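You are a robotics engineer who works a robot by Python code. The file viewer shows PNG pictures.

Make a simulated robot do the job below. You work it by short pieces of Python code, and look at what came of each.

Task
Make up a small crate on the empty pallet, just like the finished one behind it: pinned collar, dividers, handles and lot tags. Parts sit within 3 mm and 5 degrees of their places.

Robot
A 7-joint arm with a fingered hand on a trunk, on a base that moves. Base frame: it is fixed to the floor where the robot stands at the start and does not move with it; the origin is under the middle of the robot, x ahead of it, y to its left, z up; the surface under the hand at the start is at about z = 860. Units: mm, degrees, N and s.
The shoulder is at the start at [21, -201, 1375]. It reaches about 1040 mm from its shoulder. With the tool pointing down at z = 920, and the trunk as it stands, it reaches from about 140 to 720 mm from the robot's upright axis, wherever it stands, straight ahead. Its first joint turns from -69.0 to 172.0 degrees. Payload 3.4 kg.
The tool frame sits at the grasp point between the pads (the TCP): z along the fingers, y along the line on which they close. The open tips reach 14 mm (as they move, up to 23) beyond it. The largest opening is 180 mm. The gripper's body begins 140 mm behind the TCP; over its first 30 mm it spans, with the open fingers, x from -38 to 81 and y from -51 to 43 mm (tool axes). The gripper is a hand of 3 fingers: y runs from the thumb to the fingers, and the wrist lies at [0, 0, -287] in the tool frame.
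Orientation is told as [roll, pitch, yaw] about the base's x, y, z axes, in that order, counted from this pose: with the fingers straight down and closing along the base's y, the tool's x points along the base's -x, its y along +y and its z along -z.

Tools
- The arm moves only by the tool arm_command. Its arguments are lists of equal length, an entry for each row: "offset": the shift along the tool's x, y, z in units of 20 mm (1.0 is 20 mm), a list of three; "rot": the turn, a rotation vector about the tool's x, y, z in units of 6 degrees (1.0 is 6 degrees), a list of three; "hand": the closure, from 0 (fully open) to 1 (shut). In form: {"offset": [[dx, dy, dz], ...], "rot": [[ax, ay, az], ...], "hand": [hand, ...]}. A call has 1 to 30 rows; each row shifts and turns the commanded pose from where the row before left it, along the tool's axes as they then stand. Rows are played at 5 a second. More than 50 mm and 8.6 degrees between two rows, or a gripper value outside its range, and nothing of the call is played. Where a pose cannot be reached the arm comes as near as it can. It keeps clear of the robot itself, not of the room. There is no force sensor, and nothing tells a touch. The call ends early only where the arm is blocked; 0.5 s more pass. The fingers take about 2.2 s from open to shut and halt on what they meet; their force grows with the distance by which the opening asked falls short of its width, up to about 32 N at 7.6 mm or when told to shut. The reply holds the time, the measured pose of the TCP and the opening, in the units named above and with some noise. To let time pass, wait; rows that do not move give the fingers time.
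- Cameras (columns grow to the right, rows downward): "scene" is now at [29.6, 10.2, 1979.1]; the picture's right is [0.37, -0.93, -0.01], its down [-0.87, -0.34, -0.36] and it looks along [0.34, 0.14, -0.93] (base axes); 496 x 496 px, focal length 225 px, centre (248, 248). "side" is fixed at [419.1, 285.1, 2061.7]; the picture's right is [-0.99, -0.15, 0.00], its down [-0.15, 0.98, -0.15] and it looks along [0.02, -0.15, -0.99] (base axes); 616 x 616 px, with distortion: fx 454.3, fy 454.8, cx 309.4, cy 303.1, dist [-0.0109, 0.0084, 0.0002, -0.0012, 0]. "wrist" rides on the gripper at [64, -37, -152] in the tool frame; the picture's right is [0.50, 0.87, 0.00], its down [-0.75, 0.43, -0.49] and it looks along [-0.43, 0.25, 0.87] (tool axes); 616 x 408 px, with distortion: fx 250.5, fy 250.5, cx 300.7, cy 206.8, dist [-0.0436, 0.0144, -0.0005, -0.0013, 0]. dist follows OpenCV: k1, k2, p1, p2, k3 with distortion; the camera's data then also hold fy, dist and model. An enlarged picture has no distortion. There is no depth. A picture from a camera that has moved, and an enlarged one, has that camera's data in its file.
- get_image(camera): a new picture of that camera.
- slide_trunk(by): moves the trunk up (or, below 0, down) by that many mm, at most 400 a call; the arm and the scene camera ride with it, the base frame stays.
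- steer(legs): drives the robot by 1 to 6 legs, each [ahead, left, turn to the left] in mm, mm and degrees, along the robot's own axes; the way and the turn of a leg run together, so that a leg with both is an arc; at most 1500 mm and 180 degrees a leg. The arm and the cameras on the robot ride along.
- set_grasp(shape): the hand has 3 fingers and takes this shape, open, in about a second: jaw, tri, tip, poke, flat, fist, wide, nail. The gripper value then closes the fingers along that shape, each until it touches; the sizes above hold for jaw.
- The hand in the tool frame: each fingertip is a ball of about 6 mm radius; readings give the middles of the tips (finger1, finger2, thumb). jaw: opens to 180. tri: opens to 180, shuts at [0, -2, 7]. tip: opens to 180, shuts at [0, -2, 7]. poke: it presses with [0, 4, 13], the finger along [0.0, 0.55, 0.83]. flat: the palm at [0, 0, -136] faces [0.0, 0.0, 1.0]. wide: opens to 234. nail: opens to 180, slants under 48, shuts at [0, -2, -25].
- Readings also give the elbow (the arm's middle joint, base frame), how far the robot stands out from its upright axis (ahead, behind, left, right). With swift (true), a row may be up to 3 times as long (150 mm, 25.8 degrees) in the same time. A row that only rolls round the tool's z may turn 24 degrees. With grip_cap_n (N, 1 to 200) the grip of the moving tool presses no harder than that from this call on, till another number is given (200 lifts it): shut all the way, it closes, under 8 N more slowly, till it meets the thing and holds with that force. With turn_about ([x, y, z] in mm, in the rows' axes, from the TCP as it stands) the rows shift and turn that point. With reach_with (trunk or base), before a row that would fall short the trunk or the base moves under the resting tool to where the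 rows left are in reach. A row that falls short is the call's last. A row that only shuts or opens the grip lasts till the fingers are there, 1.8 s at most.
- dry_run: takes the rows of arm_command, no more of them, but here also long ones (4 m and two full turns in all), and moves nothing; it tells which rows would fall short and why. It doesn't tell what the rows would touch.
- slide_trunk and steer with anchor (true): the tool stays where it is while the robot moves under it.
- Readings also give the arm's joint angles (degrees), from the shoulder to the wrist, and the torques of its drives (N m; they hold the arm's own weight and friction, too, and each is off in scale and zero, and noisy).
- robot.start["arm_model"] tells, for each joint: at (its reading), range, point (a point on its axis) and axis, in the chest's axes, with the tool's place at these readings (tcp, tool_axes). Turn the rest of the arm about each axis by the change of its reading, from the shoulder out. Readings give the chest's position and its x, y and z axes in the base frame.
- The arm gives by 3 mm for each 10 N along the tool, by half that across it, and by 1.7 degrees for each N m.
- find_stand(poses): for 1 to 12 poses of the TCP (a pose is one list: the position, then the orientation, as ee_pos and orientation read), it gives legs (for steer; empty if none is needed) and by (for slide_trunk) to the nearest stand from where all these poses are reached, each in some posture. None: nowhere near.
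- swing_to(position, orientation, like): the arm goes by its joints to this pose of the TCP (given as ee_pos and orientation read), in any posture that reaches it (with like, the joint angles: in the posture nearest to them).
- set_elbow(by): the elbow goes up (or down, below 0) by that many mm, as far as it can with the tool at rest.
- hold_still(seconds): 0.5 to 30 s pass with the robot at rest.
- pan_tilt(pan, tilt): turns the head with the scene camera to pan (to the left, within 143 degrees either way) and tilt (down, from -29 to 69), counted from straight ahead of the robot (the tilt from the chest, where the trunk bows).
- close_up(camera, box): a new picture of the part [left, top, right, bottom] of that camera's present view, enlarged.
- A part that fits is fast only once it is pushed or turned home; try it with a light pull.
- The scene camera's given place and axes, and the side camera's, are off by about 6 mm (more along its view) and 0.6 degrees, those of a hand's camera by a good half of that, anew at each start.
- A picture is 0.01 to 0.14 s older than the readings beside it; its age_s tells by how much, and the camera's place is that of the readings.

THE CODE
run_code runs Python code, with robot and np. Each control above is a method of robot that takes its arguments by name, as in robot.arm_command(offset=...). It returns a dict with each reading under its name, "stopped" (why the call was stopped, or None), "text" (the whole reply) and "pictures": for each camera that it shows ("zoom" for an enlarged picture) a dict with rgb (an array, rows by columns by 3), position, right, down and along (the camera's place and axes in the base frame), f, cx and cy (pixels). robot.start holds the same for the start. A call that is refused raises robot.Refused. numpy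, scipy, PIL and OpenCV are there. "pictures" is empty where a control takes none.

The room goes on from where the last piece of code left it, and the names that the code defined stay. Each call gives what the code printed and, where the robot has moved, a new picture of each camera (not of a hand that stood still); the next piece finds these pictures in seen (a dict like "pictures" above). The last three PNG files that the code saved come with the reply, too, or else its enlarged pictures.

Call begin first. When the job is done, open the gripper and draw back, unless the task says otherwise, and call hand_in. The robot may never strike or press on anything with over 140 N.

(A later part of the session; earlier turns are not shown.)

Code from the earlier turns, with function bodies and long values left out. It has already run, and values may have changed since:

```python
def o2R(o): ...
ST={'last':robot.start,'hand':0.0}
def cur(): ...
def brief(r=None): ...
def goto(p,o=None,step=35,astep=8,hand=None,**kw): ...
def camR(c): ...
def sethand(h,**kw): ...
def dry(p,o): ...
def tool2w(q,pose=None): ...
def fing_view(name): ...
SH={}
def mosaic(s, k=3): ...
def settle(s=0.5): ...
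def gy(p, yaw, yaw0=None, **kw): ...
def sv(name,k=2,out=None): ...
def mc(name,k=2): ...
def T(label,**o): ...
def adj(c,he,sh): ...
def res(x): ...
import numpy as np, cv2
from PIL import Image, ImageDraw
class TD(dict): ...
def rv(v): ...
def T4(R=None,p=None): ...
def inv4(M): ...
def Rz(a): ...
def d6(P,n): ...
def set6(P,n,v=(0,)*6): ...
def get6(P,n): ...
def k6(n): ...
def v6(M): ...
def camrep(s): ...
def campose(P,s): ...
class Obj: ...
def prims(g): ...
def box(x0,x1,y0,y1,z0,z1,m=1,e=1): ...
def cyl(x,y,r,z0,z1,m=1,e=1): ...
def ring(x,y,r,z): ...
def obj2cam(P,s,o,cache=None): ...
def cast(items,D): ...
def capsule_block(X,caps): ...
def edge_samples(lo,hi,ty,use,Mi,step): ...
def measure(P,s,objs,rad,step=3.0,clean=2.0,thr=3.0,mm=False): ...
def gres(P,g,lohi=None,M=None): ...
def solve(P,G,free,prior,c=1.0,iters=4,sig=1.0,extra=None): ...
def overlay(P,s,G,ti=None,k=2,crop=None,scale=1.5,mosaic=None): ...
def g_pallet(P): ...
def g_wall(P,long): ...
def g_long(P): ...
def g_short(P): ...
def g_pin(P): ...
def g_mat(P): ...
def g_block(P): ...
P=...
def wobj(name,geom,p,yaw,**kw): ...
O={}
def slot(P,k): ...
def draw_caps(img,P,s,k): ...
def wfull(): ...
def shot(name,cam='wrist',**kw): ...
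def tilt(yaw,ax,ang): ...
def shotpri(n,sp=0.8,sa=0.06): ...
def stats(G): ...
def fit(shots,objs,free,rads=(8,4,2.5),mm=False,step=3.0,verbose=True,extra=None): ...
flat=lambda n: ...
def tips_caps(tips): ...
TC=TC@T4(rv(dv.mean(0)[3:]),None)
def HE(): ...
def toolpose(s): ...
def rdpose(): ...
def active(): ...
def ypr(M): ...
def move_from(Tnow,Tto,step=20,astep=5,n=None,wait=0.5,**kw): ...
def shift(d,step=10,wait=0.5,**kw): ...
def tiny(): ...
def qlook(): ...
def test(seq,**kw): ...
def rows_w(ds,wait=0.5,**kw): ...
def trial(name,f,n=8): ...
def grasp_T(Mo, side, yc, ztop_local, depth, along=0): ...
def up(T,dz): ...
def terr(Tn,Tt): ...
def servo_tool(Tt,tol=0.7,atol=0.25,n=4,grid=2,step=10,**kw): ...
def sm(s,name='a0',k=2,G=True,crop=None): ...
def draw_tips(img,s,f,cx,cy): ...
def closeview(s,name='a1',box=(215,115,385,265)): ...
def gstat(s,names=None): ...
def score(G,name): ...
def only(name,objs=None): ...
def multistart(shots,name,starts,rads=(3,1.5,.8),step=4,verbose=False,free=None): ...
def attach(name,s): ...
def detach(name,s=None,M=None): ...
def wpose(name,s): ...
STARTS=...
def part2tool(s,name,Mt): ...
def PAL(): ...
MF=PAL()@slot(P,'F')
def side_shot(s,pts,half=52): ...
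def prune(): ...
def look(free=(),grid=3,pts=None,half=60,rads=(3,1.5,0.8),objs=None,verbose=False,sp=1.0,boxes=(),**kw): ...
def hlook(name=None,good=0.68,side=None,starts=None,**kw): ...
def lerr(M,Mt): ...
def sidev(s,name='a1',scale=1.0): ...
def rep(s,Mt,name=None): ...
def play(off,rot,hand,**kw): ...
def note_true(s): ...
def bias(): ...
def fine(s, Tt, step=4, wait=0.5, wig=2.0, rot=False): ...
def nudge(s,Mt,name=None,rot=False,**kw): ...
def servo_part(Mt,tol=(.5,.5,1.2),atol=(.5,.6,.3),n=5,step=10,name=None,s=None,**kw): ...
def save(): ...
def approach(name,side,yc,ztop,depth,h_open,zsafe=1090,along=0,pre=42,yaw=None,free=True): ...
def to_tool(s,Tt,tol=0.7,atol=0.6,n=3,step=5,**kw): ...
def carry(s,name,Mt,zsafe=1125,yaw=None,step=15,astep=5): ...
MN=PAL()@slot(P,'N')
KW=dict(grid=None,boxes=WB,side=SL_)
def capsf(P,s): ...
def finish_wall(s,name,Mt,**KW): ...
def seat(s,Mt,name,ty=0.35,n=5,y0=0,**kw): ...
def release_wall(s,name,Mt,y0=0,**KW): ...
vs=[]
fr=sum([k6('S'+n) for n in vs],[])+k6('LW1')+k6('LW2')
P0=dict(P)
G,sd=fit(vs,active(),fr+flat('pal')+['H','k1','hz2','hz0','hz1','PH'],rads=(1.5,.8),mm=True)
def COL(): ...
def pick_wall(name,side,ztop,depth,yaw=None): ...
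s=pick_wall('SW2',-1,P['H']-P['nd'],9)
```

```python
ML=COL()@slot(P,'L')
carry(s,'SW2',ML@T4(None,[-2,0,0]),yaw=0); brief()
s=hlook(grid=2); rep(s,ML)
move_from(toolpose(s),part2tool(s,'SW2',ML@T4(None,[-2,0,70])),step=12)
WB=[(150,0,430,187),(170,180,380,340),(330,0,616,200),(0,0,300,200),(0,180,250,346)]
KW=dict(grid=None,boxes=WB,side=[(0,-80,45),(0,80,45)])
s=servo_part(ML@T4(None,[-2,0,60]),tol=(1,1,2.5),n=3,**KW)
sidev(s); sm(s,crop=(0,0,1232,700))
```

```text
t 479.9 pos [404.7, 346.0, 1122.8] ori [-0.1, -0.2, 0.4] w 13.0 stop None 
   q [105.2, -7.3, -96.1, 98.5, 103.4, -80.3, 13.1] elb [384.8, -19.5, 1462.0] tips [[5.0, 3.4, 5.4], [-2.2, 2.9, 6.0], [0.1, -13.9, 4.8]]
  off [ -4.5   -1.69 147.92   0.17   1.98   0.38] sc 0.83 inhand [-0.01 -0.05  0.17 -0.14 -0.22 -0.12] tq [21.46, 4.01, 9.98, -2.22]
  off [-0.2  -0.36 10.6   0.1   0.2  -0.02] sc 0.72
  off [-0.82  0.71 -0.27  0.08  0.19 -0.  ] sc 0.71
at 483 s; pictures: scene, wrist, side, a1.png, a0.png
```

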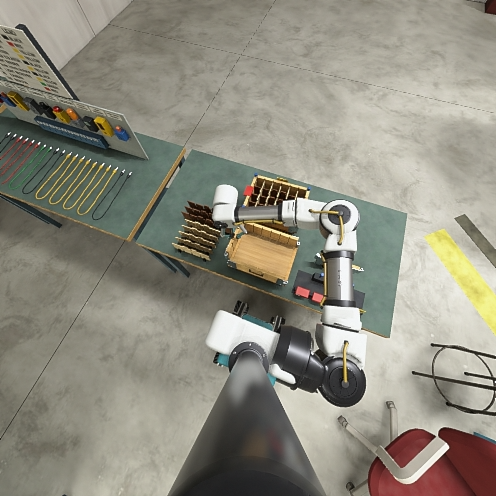

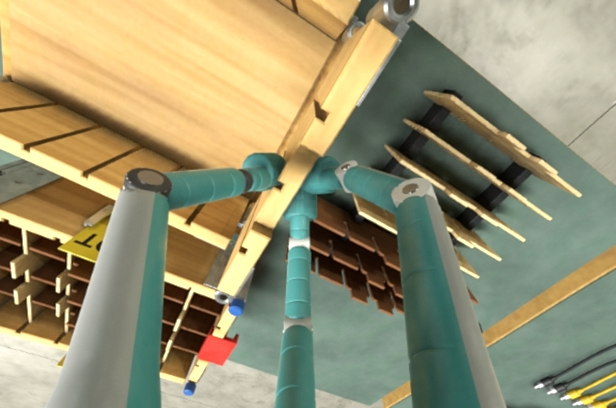

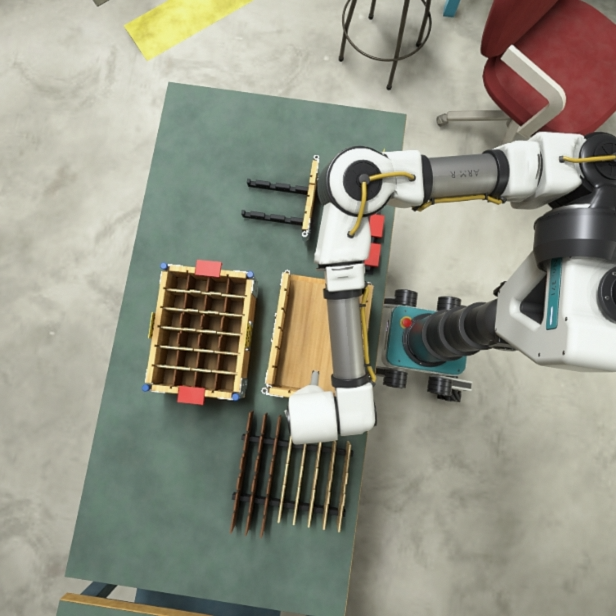

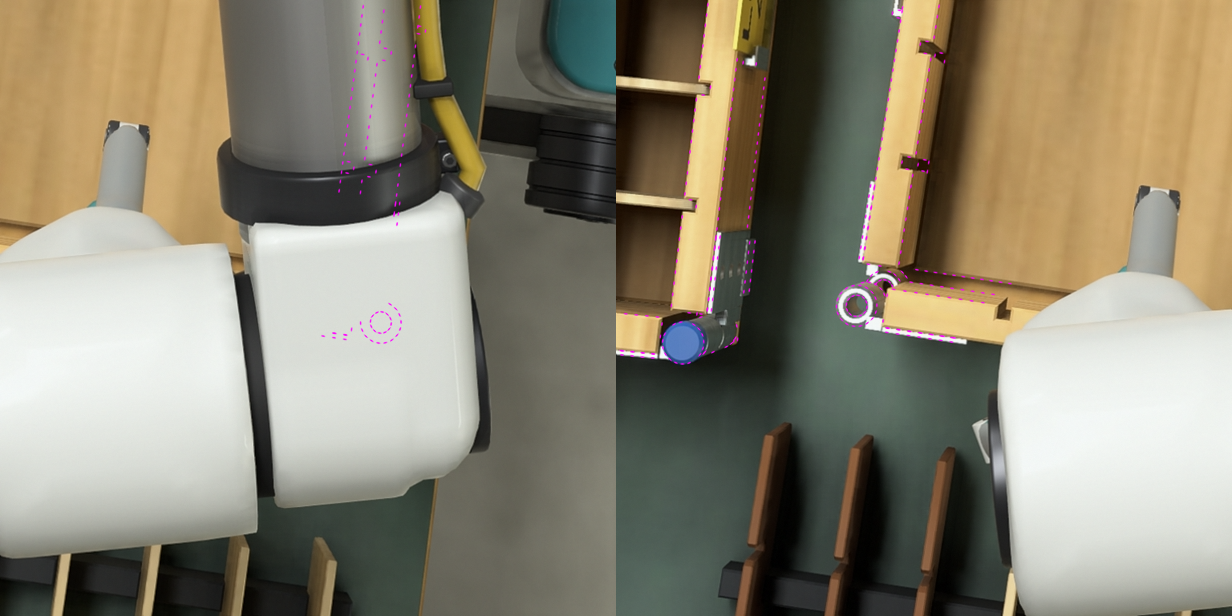

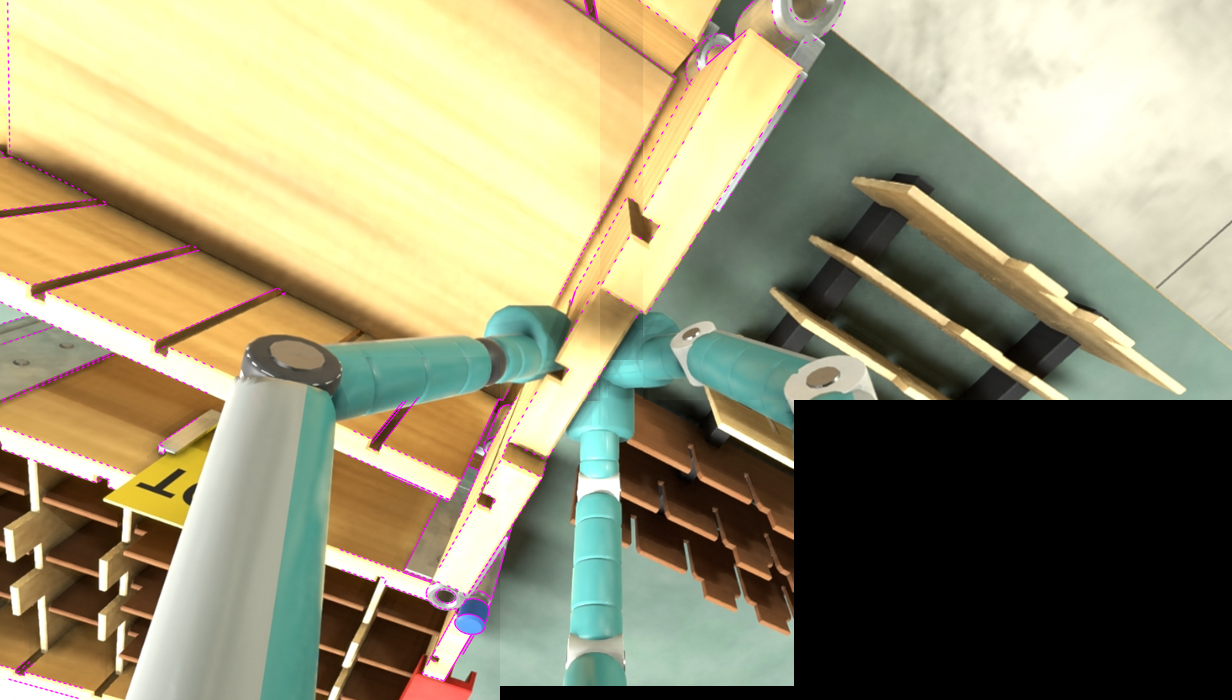

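```python
AM=robot.start['arm_model']
def fk_all(q):
    M=np.eye(4); Ms=[]
    for i in range(7):
        a=np.array(AM['axis'][i]); a=a/np.linalg.norm(a); p=np.array(AM['point'][i]); R=rv(a*(q[i]-AM['at'][i]))
        M=M@T4(R,p-R@p); Ms.append(M)
    return Ms
def arm_caps(rd):
    C=T4(np.array(rd['chest axes']).T,rd['chest position']); Ms=fk_all(rd['joint angles']); pt=[np.array(p) for p in AM['point']]; ax=[np.array(a) for a in AM['axis']]
    w=lambda i,p:(C@Ms[i]@np.r_[p,1])[:3]
    t=(pt[5]-pt[4])@ax[4]; e5=pt[4]+ax[4]*t
    return [(w(1,pt[1]),w(2,pt[3]),62),(w(3,pt[3]),w(3,pt[4]),68),(w(4,pt[4]),w(4,e5),46),(w(4,e5),w(4,pt[5]+(pt[5]-e5)*.15),58)]
def capsf(P,s):
    if s['cam']=='wrist':
        M=inv4(TC@d6(P,'he_wrist')); caps=tips_caps(s['rd']['fingertips'])
    else:
        rd=s['rd']; Tt=T4(o2R(rd['orientation']),rd['ee_pos']); M=inv4(campose(P,s))
        w=lambda v:Tt[:3,:3]@np.array(v,float)+Tt[:3,3]
        caps=[(w(a),w(b),r+2) for a,b,r in tips_caps(rd['fingertips'])]+arm_caps(rd)
        caps+=[(w([0,0,-160]),w([0,0,-290]),45),(w([30,-17,-170]),w([70,-40,-165]),20)]
    return [(M[:3,:3]@a+M[:3,3],M[:3,:3]@b+M[:3,3],r) for a,b,r in caps]
def finish_wall(s,name,Mt,**KW):
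    nudge(s,Mt@T4(None,[-1.8,0,3.5])); s=hlook(**KW); rep(s,Mt)
    e=lerr(wpose(name,s),Mt)
    if e[2]>5.3 or s['sc']<.5: print('not down'); return s
    nudge(s,Mt@T4(None,[0,0,0.8]),wig=0); s=hlook(**KW); rep(s,Mt)
    s=seat(s,Mt,name,n=6,**KW)
    return release_wall(s,name,Mt,**KW)
nudge(s,ML@T4(None,[-2,0,20]),step=6); s=hlook(**KW); rep(s,ML)
e=lerr(wpose('SW2',s),ML)
if e[0]<-1 and abs(e[1])<1.5 and e[2]<22: s=finish_wall(s,'SW2',ML,**KW)
sidev(s)
```

```text
off [-2.2   0.06 20.52  0.06 -0.18 -0.02] sc 0.80 inhand [-0.08 -0.14  0.14 -0.22 -0.17 -0.1 ] tq [21.96, 2.94, 9.85, -1.16]
  off [-0.88  0.27  1.62  0.07 -0.09 -0.02] sc 0.78 inhand [-0.17 -0.13  0.16 -0.2  -0.09 -0.1 ] tq [21.87, 2.27, 9.73, -0.85]
  off [-0.22  0.06  0.28  0.11  0.62 -0.03] sc 0.74 inhand [-0.91 -0.13  0.17 -0.21  0.53 -0.1 ] tq [21.16, 2.8, 8.75, -0.51]
released
  off [-0.23 -0.03  0.39  0.    0.09 -0.02] sc 0.77 inhand [-0.01 -0.09  0.12 -0.1  -0.53  0.01] tq [20.67, 1.69, 8.77, -0.81]
at 492 s; pictures: scene, wrist, side, a1.png
```

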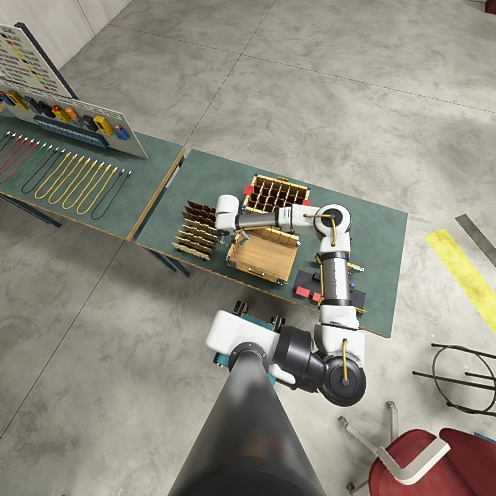

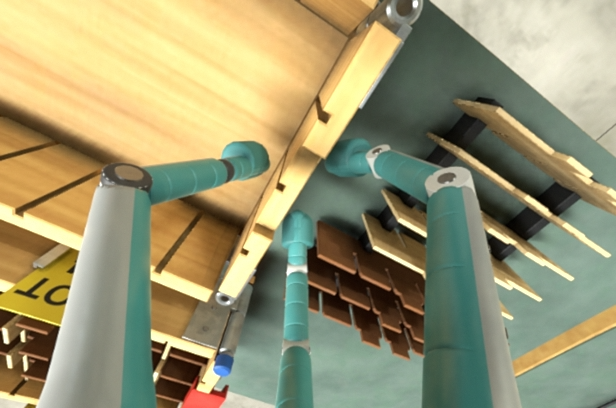

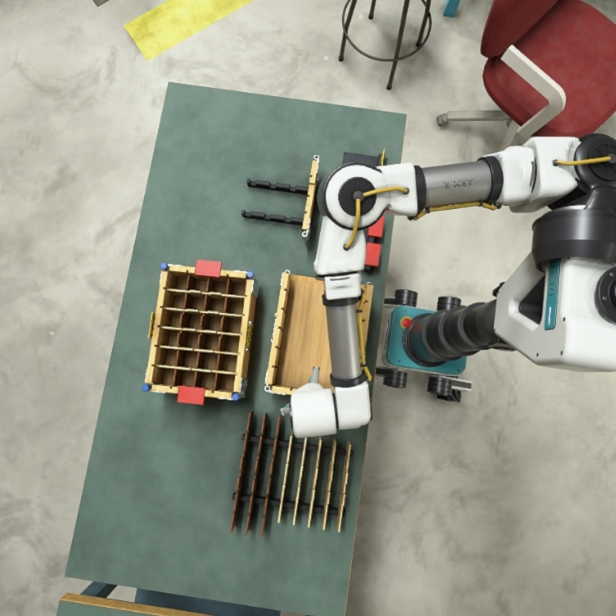

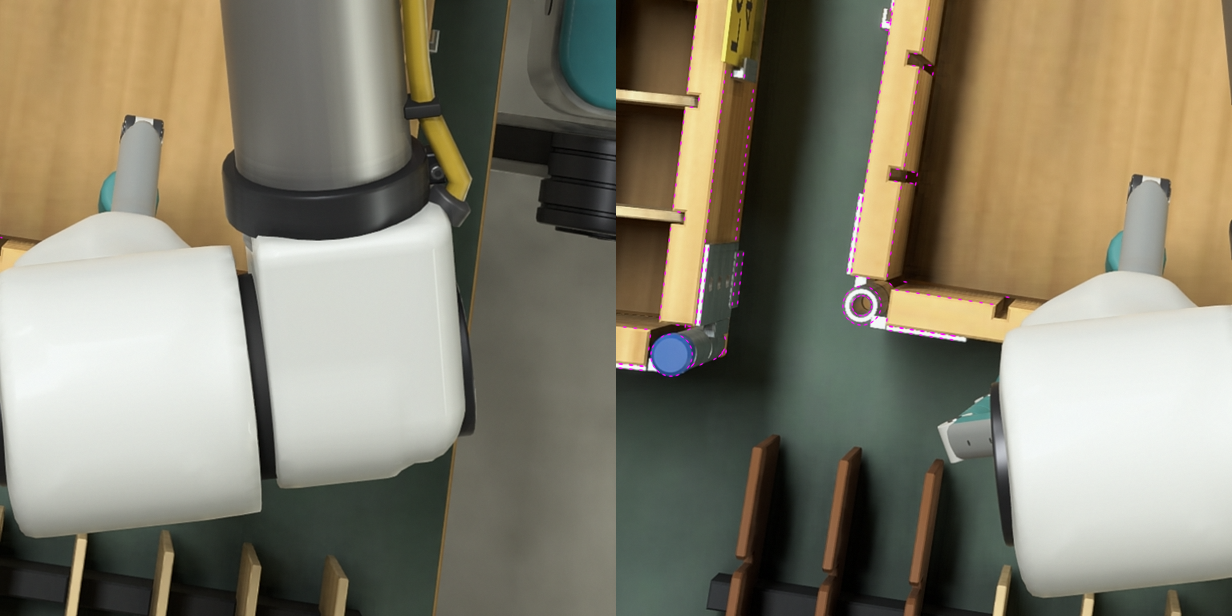

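```python
s=pick_wall('SW1',1,P['H']-P['nd'],9)
MR=COL()@slot(P,'R')
if s['sc']>0.6 and wpose('SW1',s)[2,3]>893:
    carry(s,'SW1',MR@T4(None,[-2,0,0]),yaw=0); brief()
    s=hlook(grid=2); rep(s,MR)
    move_from(toolpose(s),part2tool(s,'SW1',MR@T4(None,[-2.5,0,95])),step=12)
    WB=[(150,0,430,187),(170,180,380,340),(330,0,616,200),(380,130,616,290),(0,0,300,200)]
    KW=dict(grid=None,boxes=WB,side=[(0,-80,45),(0,80,45)])
    s=servo_part(MR@T4(None,[-2.5,0,60]),tol=(1,1,2.5),n=3,**KW)
sidev(s); sm(s,crop=(0,0,1232,700))
```

```text
above [-0.7   0.39 -1.19  0.16  0.1   0.14] sc 0.81 [ 486.19 -156.32  876.15   -0.22   -0.11    0.44]
  tool err [-0.01 -0.77  0.19  0.2   0.13  0.13]
  tool err [-0.86  0.22  0.57  0.17  0.09  0.15]
  tool err [ 0.38 -0.58  0.34  0.14  0.1   0.14]
t 510.4 pos [489.5, -156.5, 944.8] ori [0.1, -0.1, -89.7] w 16.1 stop None 
   q [98.2, 55.0, -123.1, 119.4, 80.2, -65.0, 64.8] elb [261.6, -394.4, 1391.9] tips [[6.6, 5.8, 4.4], [0.1, 4.8, 5.6], [0.9, -16.0, 6.3]]
0.6826820774619451 [ 486.46 -155.94  876.54   -0.15   -1.49    1.24]
0.3220009652863527 [ 484.87 -156.36  901.16   -0.78   -0.37    3.52] [-1.29 -0.42  0.37 -0.57  1.14  2.24]
t 512.5 pos [490.0, -155.1, 968.7] ori [0.1, -0.1, -89.6] w 16.5 stop None 
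   q [100.9, 55.8, -122.4, 120.8, 82.5, -67.0, 64.3] elb [257.5, -401.5, 1404.3] tips [[6.6, 5.8, 4.4], [1.1, 4.3, 5.0], [-0.4, -15.4, 5.3]]
Traceback (most recent call last):
  File "code53", line 11, in <module>
    sidev(s); sm(s,crop=(0,0,1232,700))
    ~~~~~^^^
  File "code37", line 47, in sidev
    sd=s['side']; Image.fromarray(np.concatenate([overlay(P,sd,s['G'],ti=i,scale=scale) for i in range(len(sd['pics']))],1)).save(name+'.png')
       ~^^^^^^^^
KeyError: 'side'
at 512 s; pictures: scene, wrist, side, 1550_zoom.png, 1551_zoom.png, 1552_zoom.png
```

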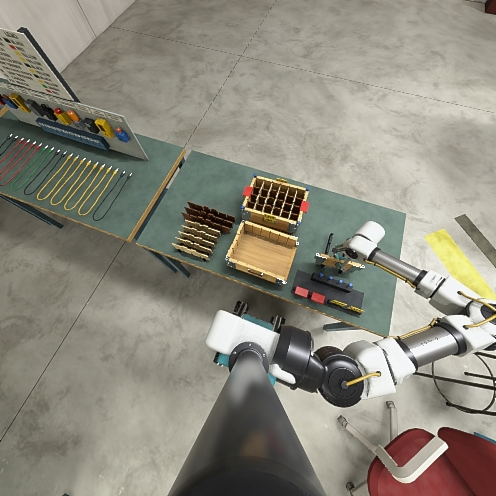

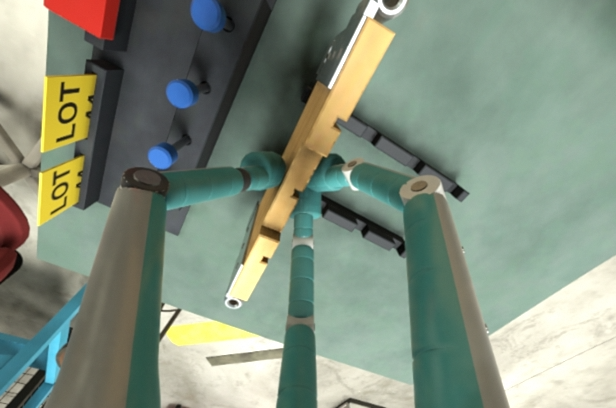

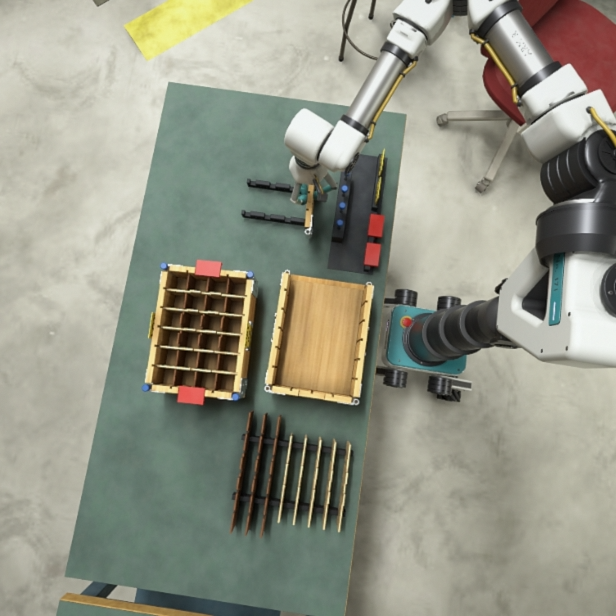

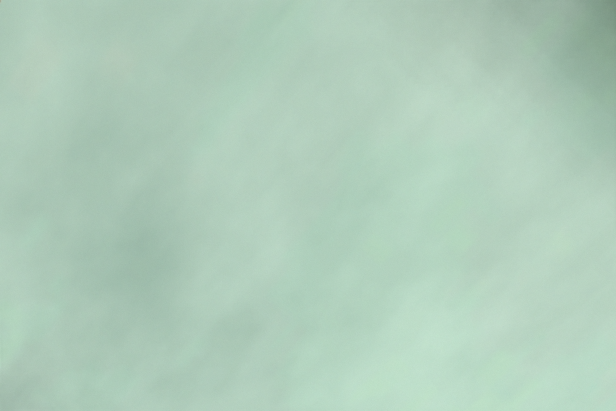

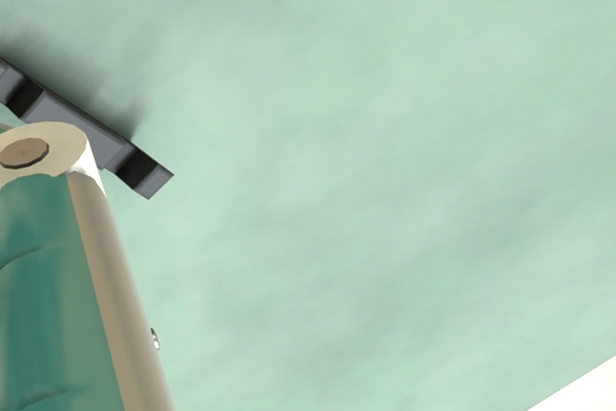

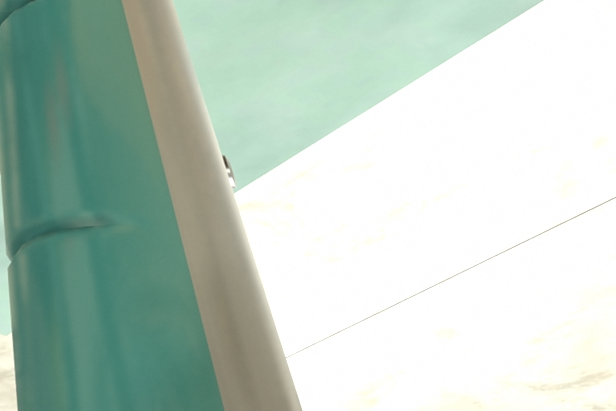

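```python
def hlook(name=None,good=0.66,side=None,starts=None,**kw):
    name=name or ST['held']
    o=O[name]; ob=[q if q.name!=name else Obj(name,o.geom,o.pose,o.held,False) for q in active()]
    s=look(objs=ob,**kw); b=get6(P,name); names=[s['name']]
    if side is not None:
        M=wpose(name,s); s['side']=side_shot(s,[(M@np.r_[q,1])[:3] for q in side]); names.append(s['side']['name'])
    sc=multistart(names,name,STARTS[:1])
    if sc<good:
        set6(P,name,b); sc=multistart(names,name,starts or STARTS)
        for k in range(3):
            if sc>good-0.08: break
            b=get6(P,name); sc2=multistart(names,name,[np.array(q)*(1.5+.5*k) for q in (starts or STARTS)],rads=(5,3,1.5,.8))
            if sc2<sc: set6(P,name,b)
            sc=max(sc,sc2)
    s['G'],s['sd']=fit(names,active(),k6('S'+s['name'])+k6(name),rads=(.8,),mm=True,verbose=False); s['sc']=sc
    return s
s=hlook(); print(s['sc'],v6(wpose('SW1',s)),get6(P,'SW1')); sm(s,crop=(300,0,900,700))
```

```text
0.6624964640531235 [ 484.97 -156.51  901.18   -0.85    0.44    4.59] [-1.19 -0.57  0.39 -0.62  1.96  3.32]
at 512 s; pictures: a0.png
```

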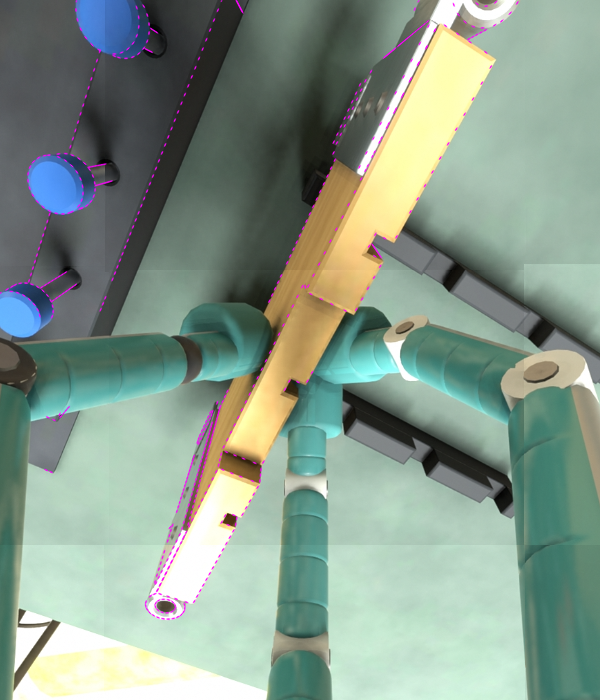

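```python
carry(s,'SW1',MR@T4(None,[-2,0,0]),yaw=0); brief()
s=hlook(grid=2); rep(s,MR)
move_from(toolpose(s),part2tool(s,'SW1',MR@T4(None,[-2.5,0,105])),step=12)
WB=[(150,0,430,187),(170,180,380,340),(330,0,616,200),(380,130,616,290),(300,220,580,407)]
KW=dict(grid=None,boxes=WB,side=[(0,-80,45),(0,80,45)])
s=servo_part(MR@T4(None,[-2.5,0,103]),tol=(1.5,1.2,4),n=3,**KW)
nudge(s,MR@T4(None,[-2.5,0,58]),step=8); s=hlook(**KW); rep(s,MR)
sidev(s); sm(s,crop=(200,0,1232,816))
```

```text
t 520.5 pos [411.6, 54.6, 1126.7] ori [0.0, -0.2, -3.8] w 16.5 stop None 
   q [111.2, 35.4, -104.0, 132.9, 101.5, -77.7, 7.7] elb [329.7, -294.5, 1485.5] tips [[6.6, 5.8, 4.4], [1.1, 4.3, 5.0], [-0.4, -15.4, 5.3]]
  off [ -1.4   -2.37 152.51  -0.18   0.62   1.05] sc 0.72 inhand [-1.13  0.16  0.42  0.01  2.03  4.5 ] tq [19.86, -0.06, 8.76, -2.06]
  off [-0.81  1.24 -0.22  0.14  0.2   0.53] sc 0.77
  off [-0.1  -0.12 -0.41  0.18  0.06 -0.14] sc 0.75
  off [-2.42 -0.04 57.7   0.23  0.03 -0.05] sc 0.74 inhand [-1.2   0.23  0.29  0.09  2.09  4.7 ] tq [20.2, 0.36, 8.74, 0.08]
at 526 s; pictures: scene, wrist, side, a1.png, a0.png
```

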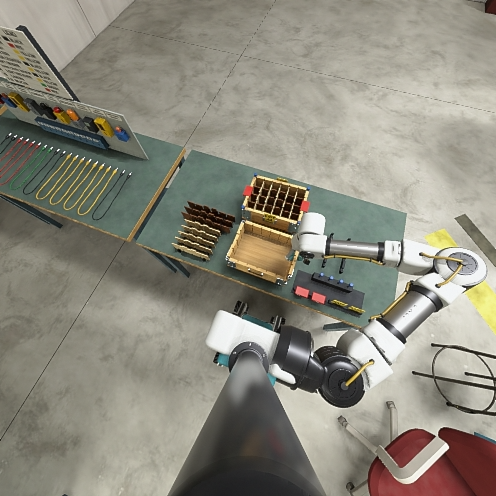

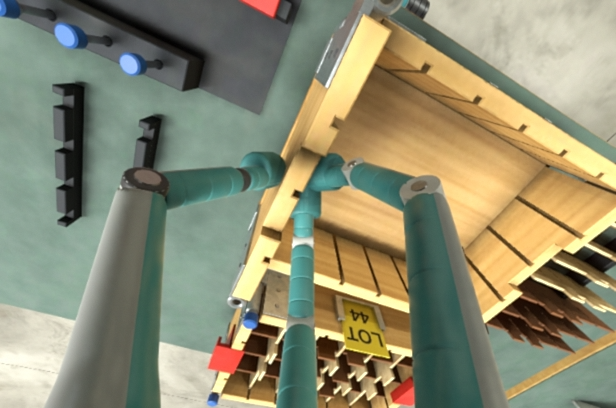

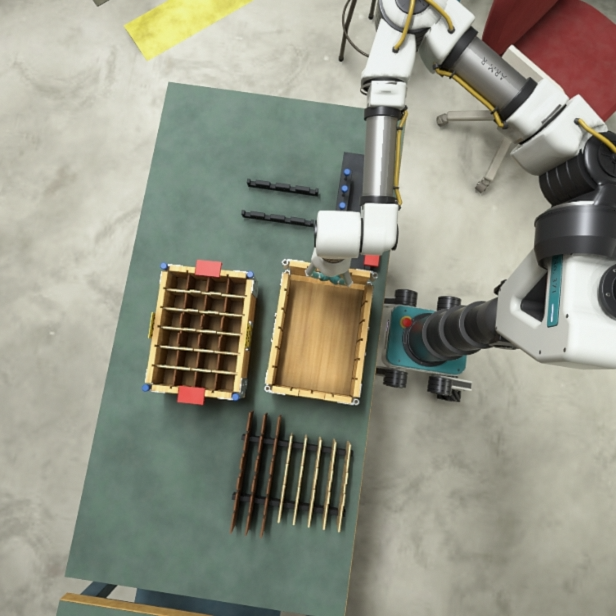

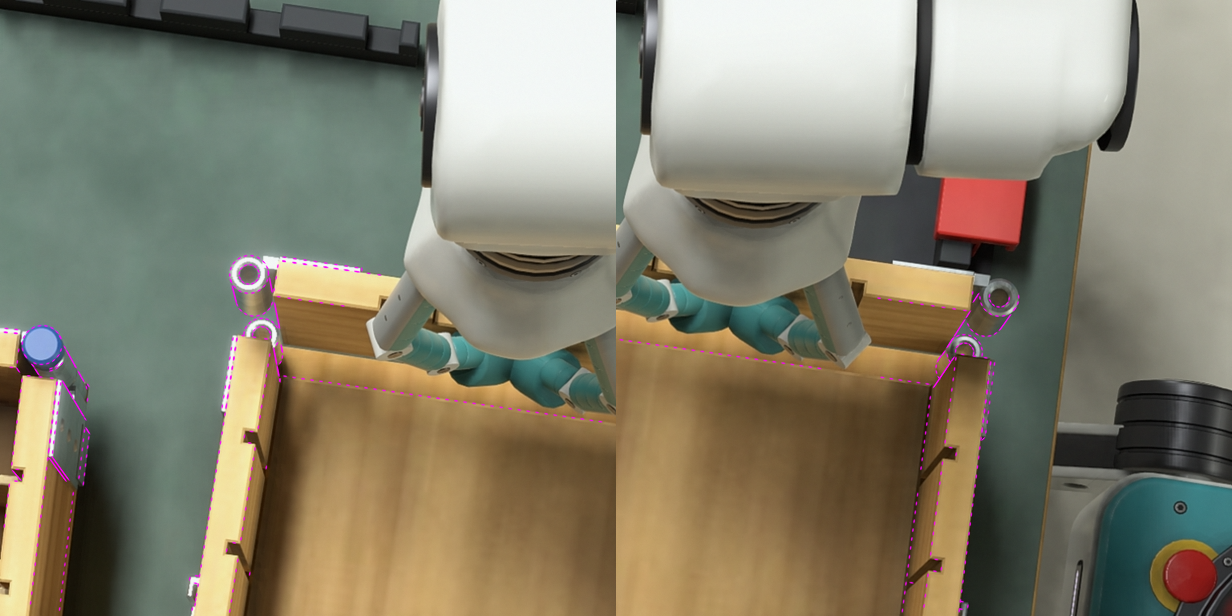

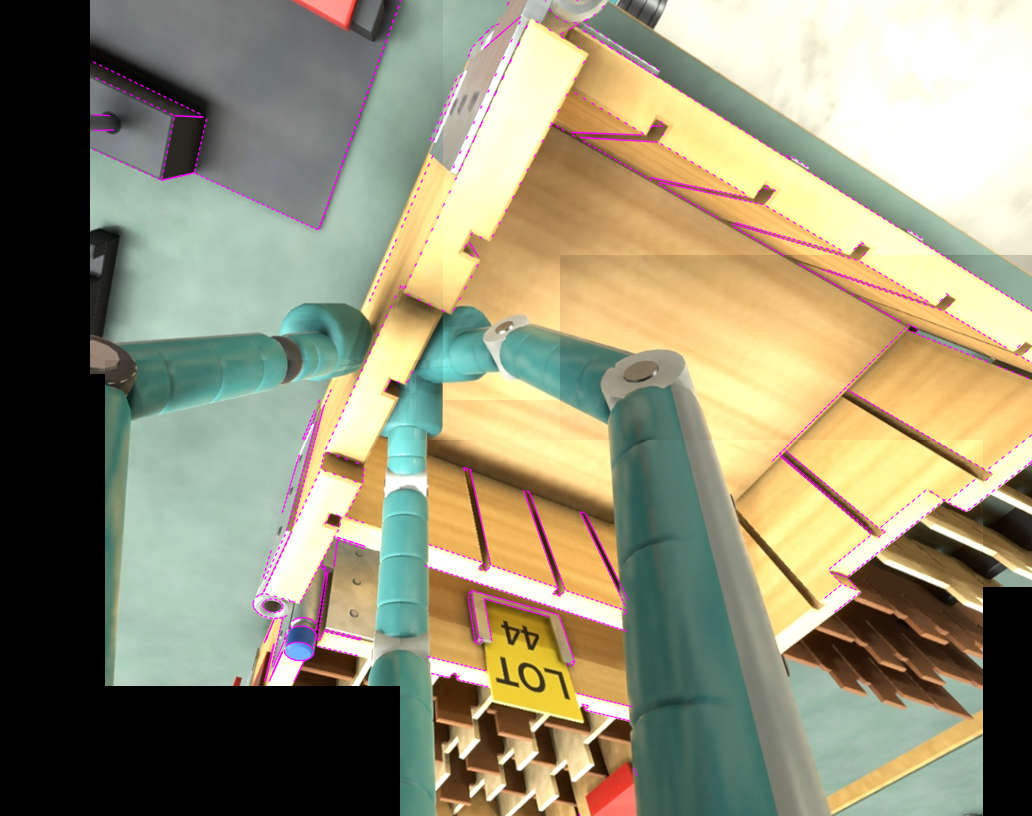

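```python
nudge(s,MR@T4(None,[-2.2,0,20]),step=6); s=hlook(**KW); rep(s,MR)
e=lerr(wpose('SW1',s),MR)
if e[0]<-1 and abs(e[1])<1.5 and e[2]<22: s=finish_wall(s,'SW1',MR,**KW)
sidev(s)
```

```text
off [-2.88 -0.9  19.84  0.31  0.08  0.02] sc 0.75 inhand [-1.27  0.24  0.31  0.12  2.14  4.77] tq [20.48, 0.68, 8.7, 1.03]
  off [-2.04  0.72  3.99  0.27  0.06  0.04] sc 0.75 inhand [-1.25  0.17  0.29  0.07  2.13  4.79] tq [20.71, 0.53, 8.56, 1.22]
  off [0.03 0.69 0.81 0.25 0.13 0.05] sc 0.75 inhand [-1.34  0.15  0.28  0.07  2.19  4.8 ] tq [20.64, 0.84, 8.58, 1.4]
  off [ 0.56 -0.32  1.08  0.5   0.49 -0.  ] sc 0.76 inhand [-1.76  0.4   0.33  0.29  2.53  4.76] tq [20.73, -0.19, 8.84, 1.27]
  off [ 0.03 -0.26  0.54  0.22  0.13  0.11] sc 0.77 inhand [-1.35  0.14  0.27  0.02  2.2   4.87] tq [20.02, 0.89, 8.37, 1.37]
released
  off [ 0.24 -0.53  0.27  0.05  0.01 -0.01] sc 0.77 inhand [ 0.22 -0.27 -0.27 -0.16 -0.13 -0.13] tq [19.5, 0.17, 7.67, 1.16]
at 536 s; pictures: scene, wrist, side, a1.png
```

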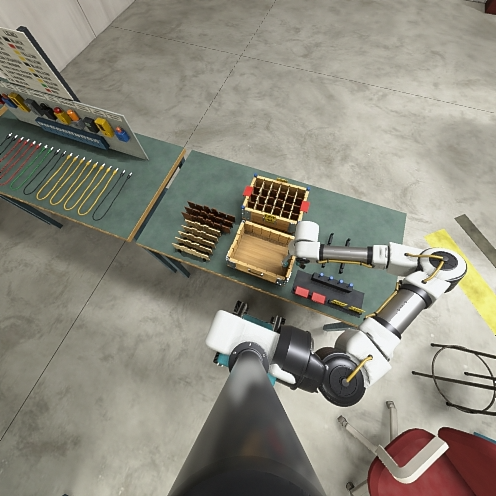

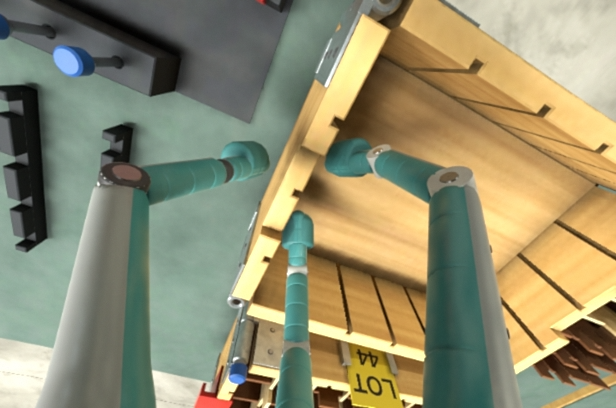

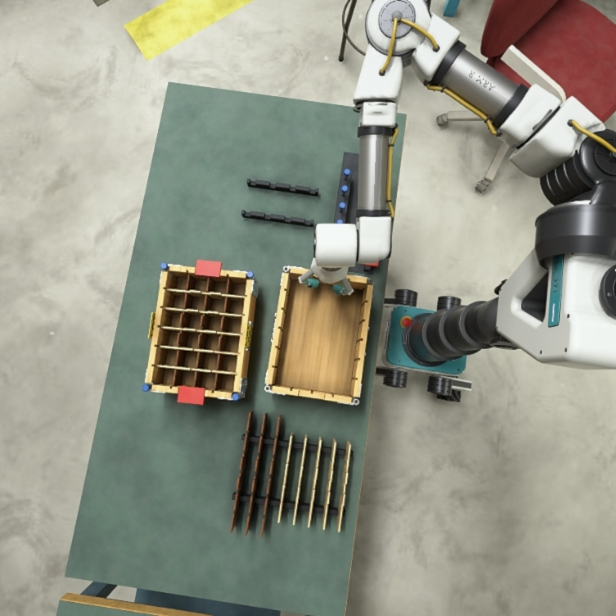

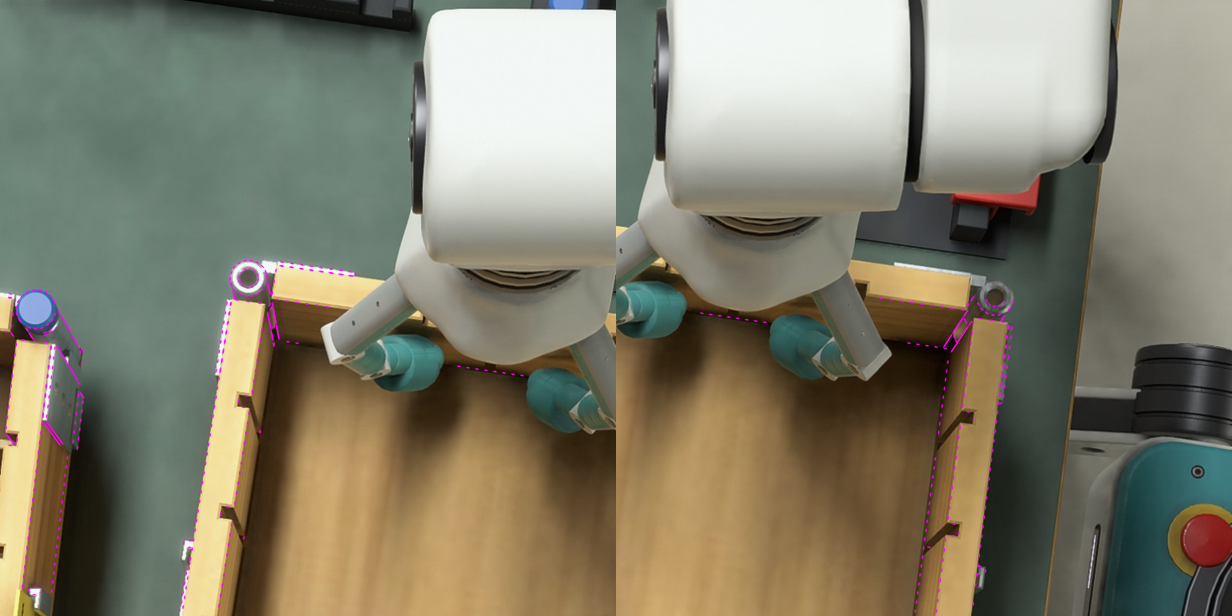

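```python
shift([0,0,90],step=12,wait=0)
def knuck(a,b): return (COL()@[a*104,b*144,P['k3'],1])[:3]
def cam_over(p,yaw,z):
    R=o2R([0,0,yaw]); return np.r_[(p-R@HE()[:3,3])[:2],z]
vs=[]; ims=[]
for i,(a,b,y) in enumerate([(-1,-1,20),(1,-1,100),(1,1,-130),(-1,1,-70)]):
    k=knuck(a,b); gy(cam_over(k,y,1045),y,step=20,astep=6); settle(.5)
    n='k%d'%i; s=shot(n,grid=3,pts=[k],half=52); shotpri(n); vs.append(n)
    fit([n],active(),k6('S'+n),rads=(3,1.5),mm=True,verbose=False)
    print(campose(P,s)[:3,3]-k)
    p=s['pics'][-1]; X=(inv4(campose(P,s))@np.r_[k,1])[:3]; u,v=int(p['f']*X[0]/X[2]+p['cx']),int(p['f']*X[1]/X[2]+p['cy'])
    ims.append(cv2.resize(p['rgb'][v-90:v+90,u-90:u+90],(360,360),interpolation=cv2.INTER_CUBIC))
Image.fromarray(np.concatenate(ims,1)).save('a0.png')
WALL={'N':'LW1','F':'LW2','R':'SW1','L':'SW2'}
G,sd=fit(vs,active(),sum([k6('S'+n) for n in vs],[])+sum([k6(w) for w in WALL.values()],[]),rads=(1.5,.8),mm=True)
def wallrep():
    C=COL()
    for k,w in WALL.items(): print(k,lerr(O[w].pose(P),C@slot(P,k)))
    kn=lambda w,sg,K,z:(inv4(C)@O[w].pose(P)@[P['kx'],sg*K,z,1])[:2]
    for lw,sl,sw,ss in[('LW1',-1,'SW1',1),('LW2',1,'SW1',-1),('LW2',-1,'SW2',1),('LW1',1,'SW2',-1)]:
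        a=kn(lw,sl,144,43);b=kn(sw,ss,104,45); print('  knuckles',a,b-a)
wallrep(); save()
```

```text
[  0.25   0.91 203.45]
[  2.58   2.28 203.72]
[ -1.14   1.37 202.23]
[  0.68  -0.24 203.  ]
{'k0': (1637, 0.31), 'k1': (1771, 0.25), 'k2': (2159, 0.3), 'k3': (1623, 0.26)}
N [ 0.24  0.09 -0.1  -0.02 -0.06 -0.02]
F [0.24 0.04 0.1  0.01 0.14 0.02]
R [ 0.21 -0.49  0.05 -0.07  0.02 -0.  ]
L [-0.29 -0.15  0.01  0.04  0.07 -0.03]
  knuckles [-103.84 -143.89] [0.27 0.13]
  knuckles [ 103.7  -144.03] [0.73 0.25]
  knuckles [103.62 143.97] [0.2 0.2]
  knuckles [-103.76  144.11] [-0.42  0.18]
at 556 s; pictures: scene, wrist, side, a0.png
```

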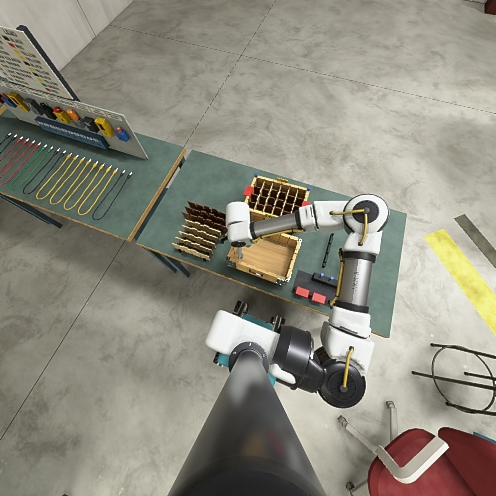

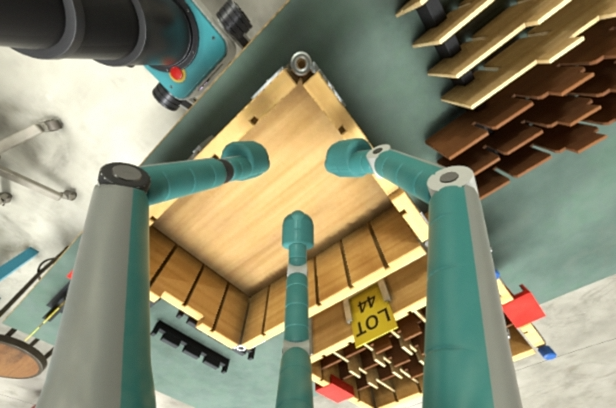

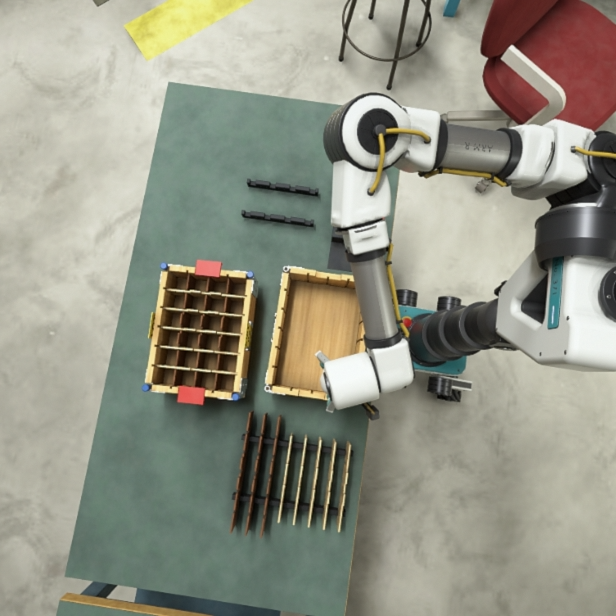

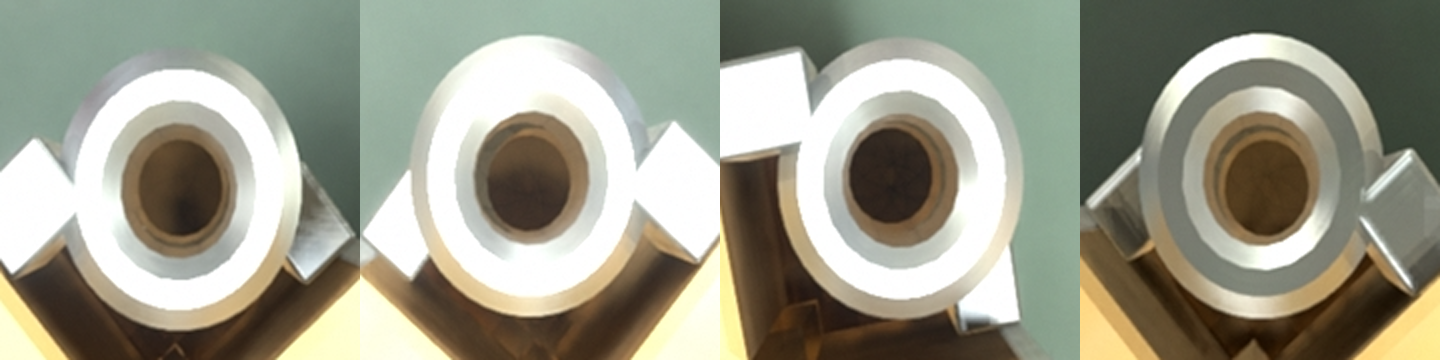

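```python
def crop_at(s,Pw,r=90,size=360,ti=None):
    X=(inv4(campose(P,s))@np.r_[Pw,1])[:3]; best=None
    for p in (s['pics'] if ti is None else [s['pics'][ti]]):
        u,v=p['f']*X[0]/X[2]+p['cx'],p['f']*X[1]/X[2]+p['cy']; h,w=p['rgb'].shape[:2]
        m=min(u,v,w-u,h-v)
        if m>0 and(best is None or (min(m,r),p['f'])>best[0]): best=((min(m,r),p['f']),p,u,v)
    _,p,u,v=best; k=size/(2*r)
    return cv2.warpAffine(p['rgb'],np.array([[k,0,size/2-k*u],[0,k,size/2-k*v]]),(size,size),flags=cv2.INTER_CUBIC)
for i in range(4): print(v6(O['pin%d'%i].pose(P)))
gy([420,-20,1090],-100,step=20,astep=6); gy([470,-90,1000],-150,step=15,astep=6); settle(.5); brief()
s=look(free=sum([['pin%d.%s'%(i,k) for k in 'xyz'] for i in range(4)],[]),grid=2,pts=[[401,-97,935],[401,-190,935]],half=52)
for i in range(4): print(v6(O['pin%d'%i].pose(P)))
cp=O['cpin0'].pose(P)[:3,3]
Image.fromarray(np.concatenate([crop_at(s,[401,-97,935],200,480),crop_at(SH['d2'],cp-[0,0,3],70,480),crop_at(SH['s2'],cp-[0,0,10],110,480)],1)).save('a0.png')
```

```text
[ 401.86 -235.67  946.04    0.      0.      0.  ]
[ 401.45 -189.66  945.93    0.      0.      0.  ]
[ 401.11 -143.63  945.99    0.      0.      0.  ]
[400.73 -97.63 945.91   0.     0.     0.  ]
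t 562.7 pos [470.4, -90.3, 999.6] ori [0.3, -0.2, -150.2] w 44.9 stop None 
   q [106.6, 48.8, -124.5, 126.1, 85.4, -66.5, 135.1] elb [286.9, -368.4, 1436.7] tips [[23.6, 13.9, 6.9], [-25.5, 14.8, 7.1], [-0.2, -28.0, 7.3]]
[ 401.09 -237.26  944.37    0.      0.      0.  ]
[ 401.72 -189.26  946.26    0.      0.      0.  ]
[ 401.21 -143.47  946.      0.      0.      0.  ]
[401.05 -97.38 946.36   0.     0.     0.  ]
at 563 s; pictures: scene, wrist, side, a0.png
```

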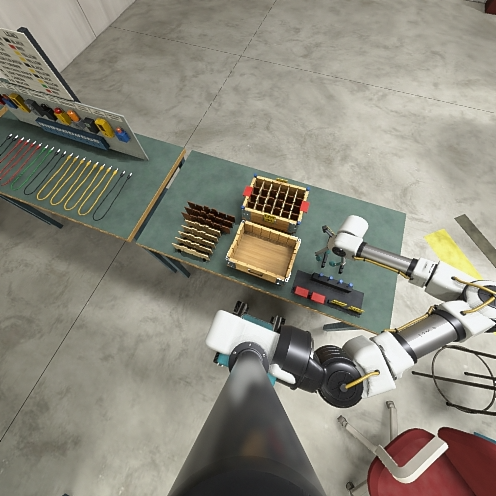

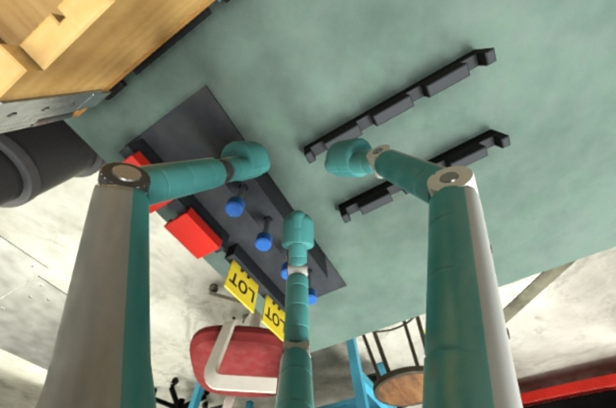

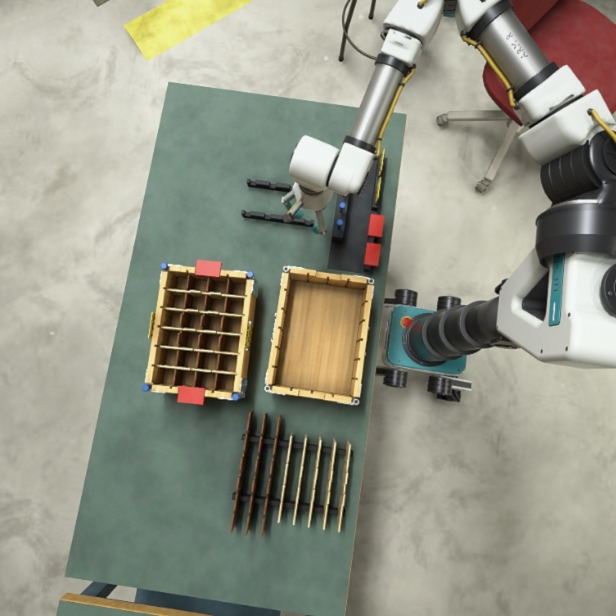

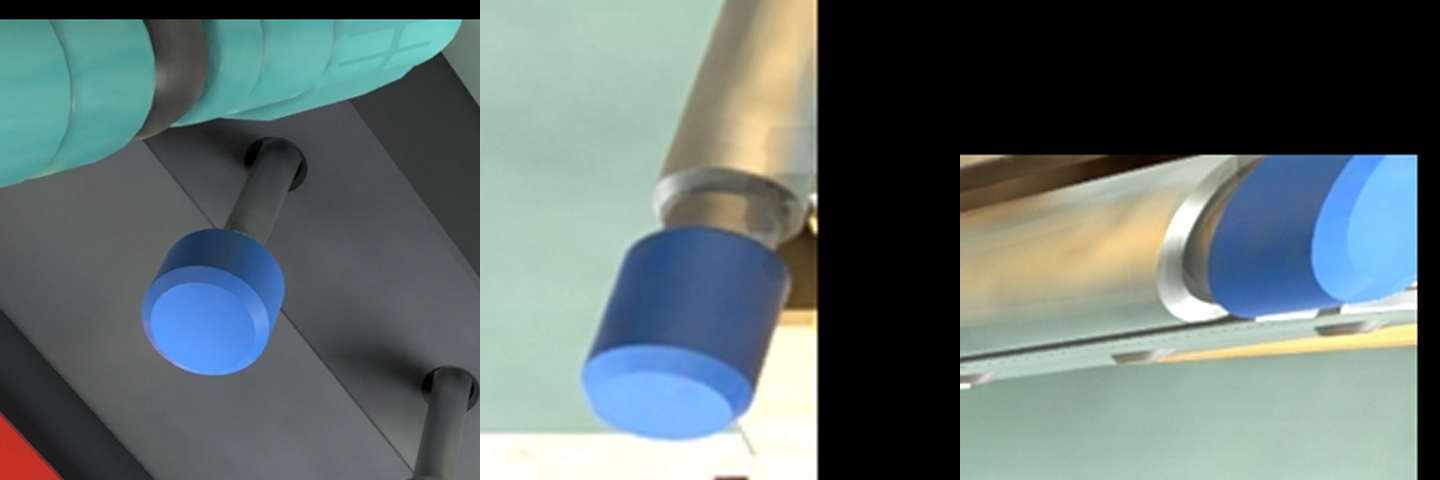

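```python
def g_pin(P): return [cyl(0,0,P['phr'],0,P['phh'],1),cyl(0,0,6,-4.7,0,3,0),cyl(0,0,P['psr'],-P['psl'],-4.7,2)]
for k,o in O.items():
    if 'pin' in k: o.geom=g_pin
for i,p in enumerate([(401.86,-235.67),(401.45,-189.66),(401.11,-143.63),(400.73,-97.63)]): detach('pin%d'%i,M=T4(None,[p[0],p[1],946]))
P['psl']=81
def pick_pin(name,yaw):
    c=O[name].pose(P)[:3,3]; Tg=T4(o2R([0,0,yaw]),c+[0,0,5.3+6.2])
    p=cur()[0]
    if p[2]<1045: shift([0,0,1050-p[2]],step=12,wait=0)
    ST['hand']=0.82
    gy([c[0],c[1],max(1050,p[2])],yaw,step=20,astep=6); goto(up(Tg,32)[:3,3],Tg[:3,:3],step=15); settle(.5)
    kw=dict(grid=2,boxes=[(220,60,380,220)])
    s=look(**kw); s=to_tool(s,up(Tg,26),tol=1.5,**kw); s=to_tool(s,Tg,tol=0.7,n=4,**kw); brief()
    sethand(1.0); settle(.5); brief()
    s=look(**kw); attach(name,s)
    return s
print(dry([401,-97,957],[0,0,-60])); 
s=pick_pin('pin3',-60); closeview(s,box=(240,100,360,220))
```

```text
every row is in reach
fingertips at the last pose, as now bent (base frame): [[403.0, -69.0, 950.0], [428.0, -112.0, 950.0], [379.0, -111.0, 950.0]]
  tool err [-0.51 -0.47 -0.1   0.09 -0.06 -0.1 ]
  tool err [ 0.08  0.31 -1.34  0.06 -0.06 -0.09]
t 572.9 pos [400.6, -98.0, 959.3] ori [-0.1, 0.0, -59.9] w 32.4 stop None 
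   q [99.4, 55.7, -125.2, 136.4, 72.8, -67.9, 52.2] elb [259.0, -401.7, 1396.0] tips [[19.0, 11.6, 7.8], [-19.2, 11.1, 7.1], [-0.3, -22.4, 7.4]]
t 574.8 pos [400.2, -98.2, 959.0] ori [-0.1, 0.0, -59.9] w 12.7 stop None 
   q [99.3, 55.8, -125.2, 136.5, 72.7, -67.9, 52.2] elb [259.0, -401.7, 1396.0] tips [[11.6, 5.6, 5.5], [-10.1, 6.3, 7.1], [0.3, -8.3, 5.7]]
at 575 s; pictures: scene, wrist, side, a1.png
```

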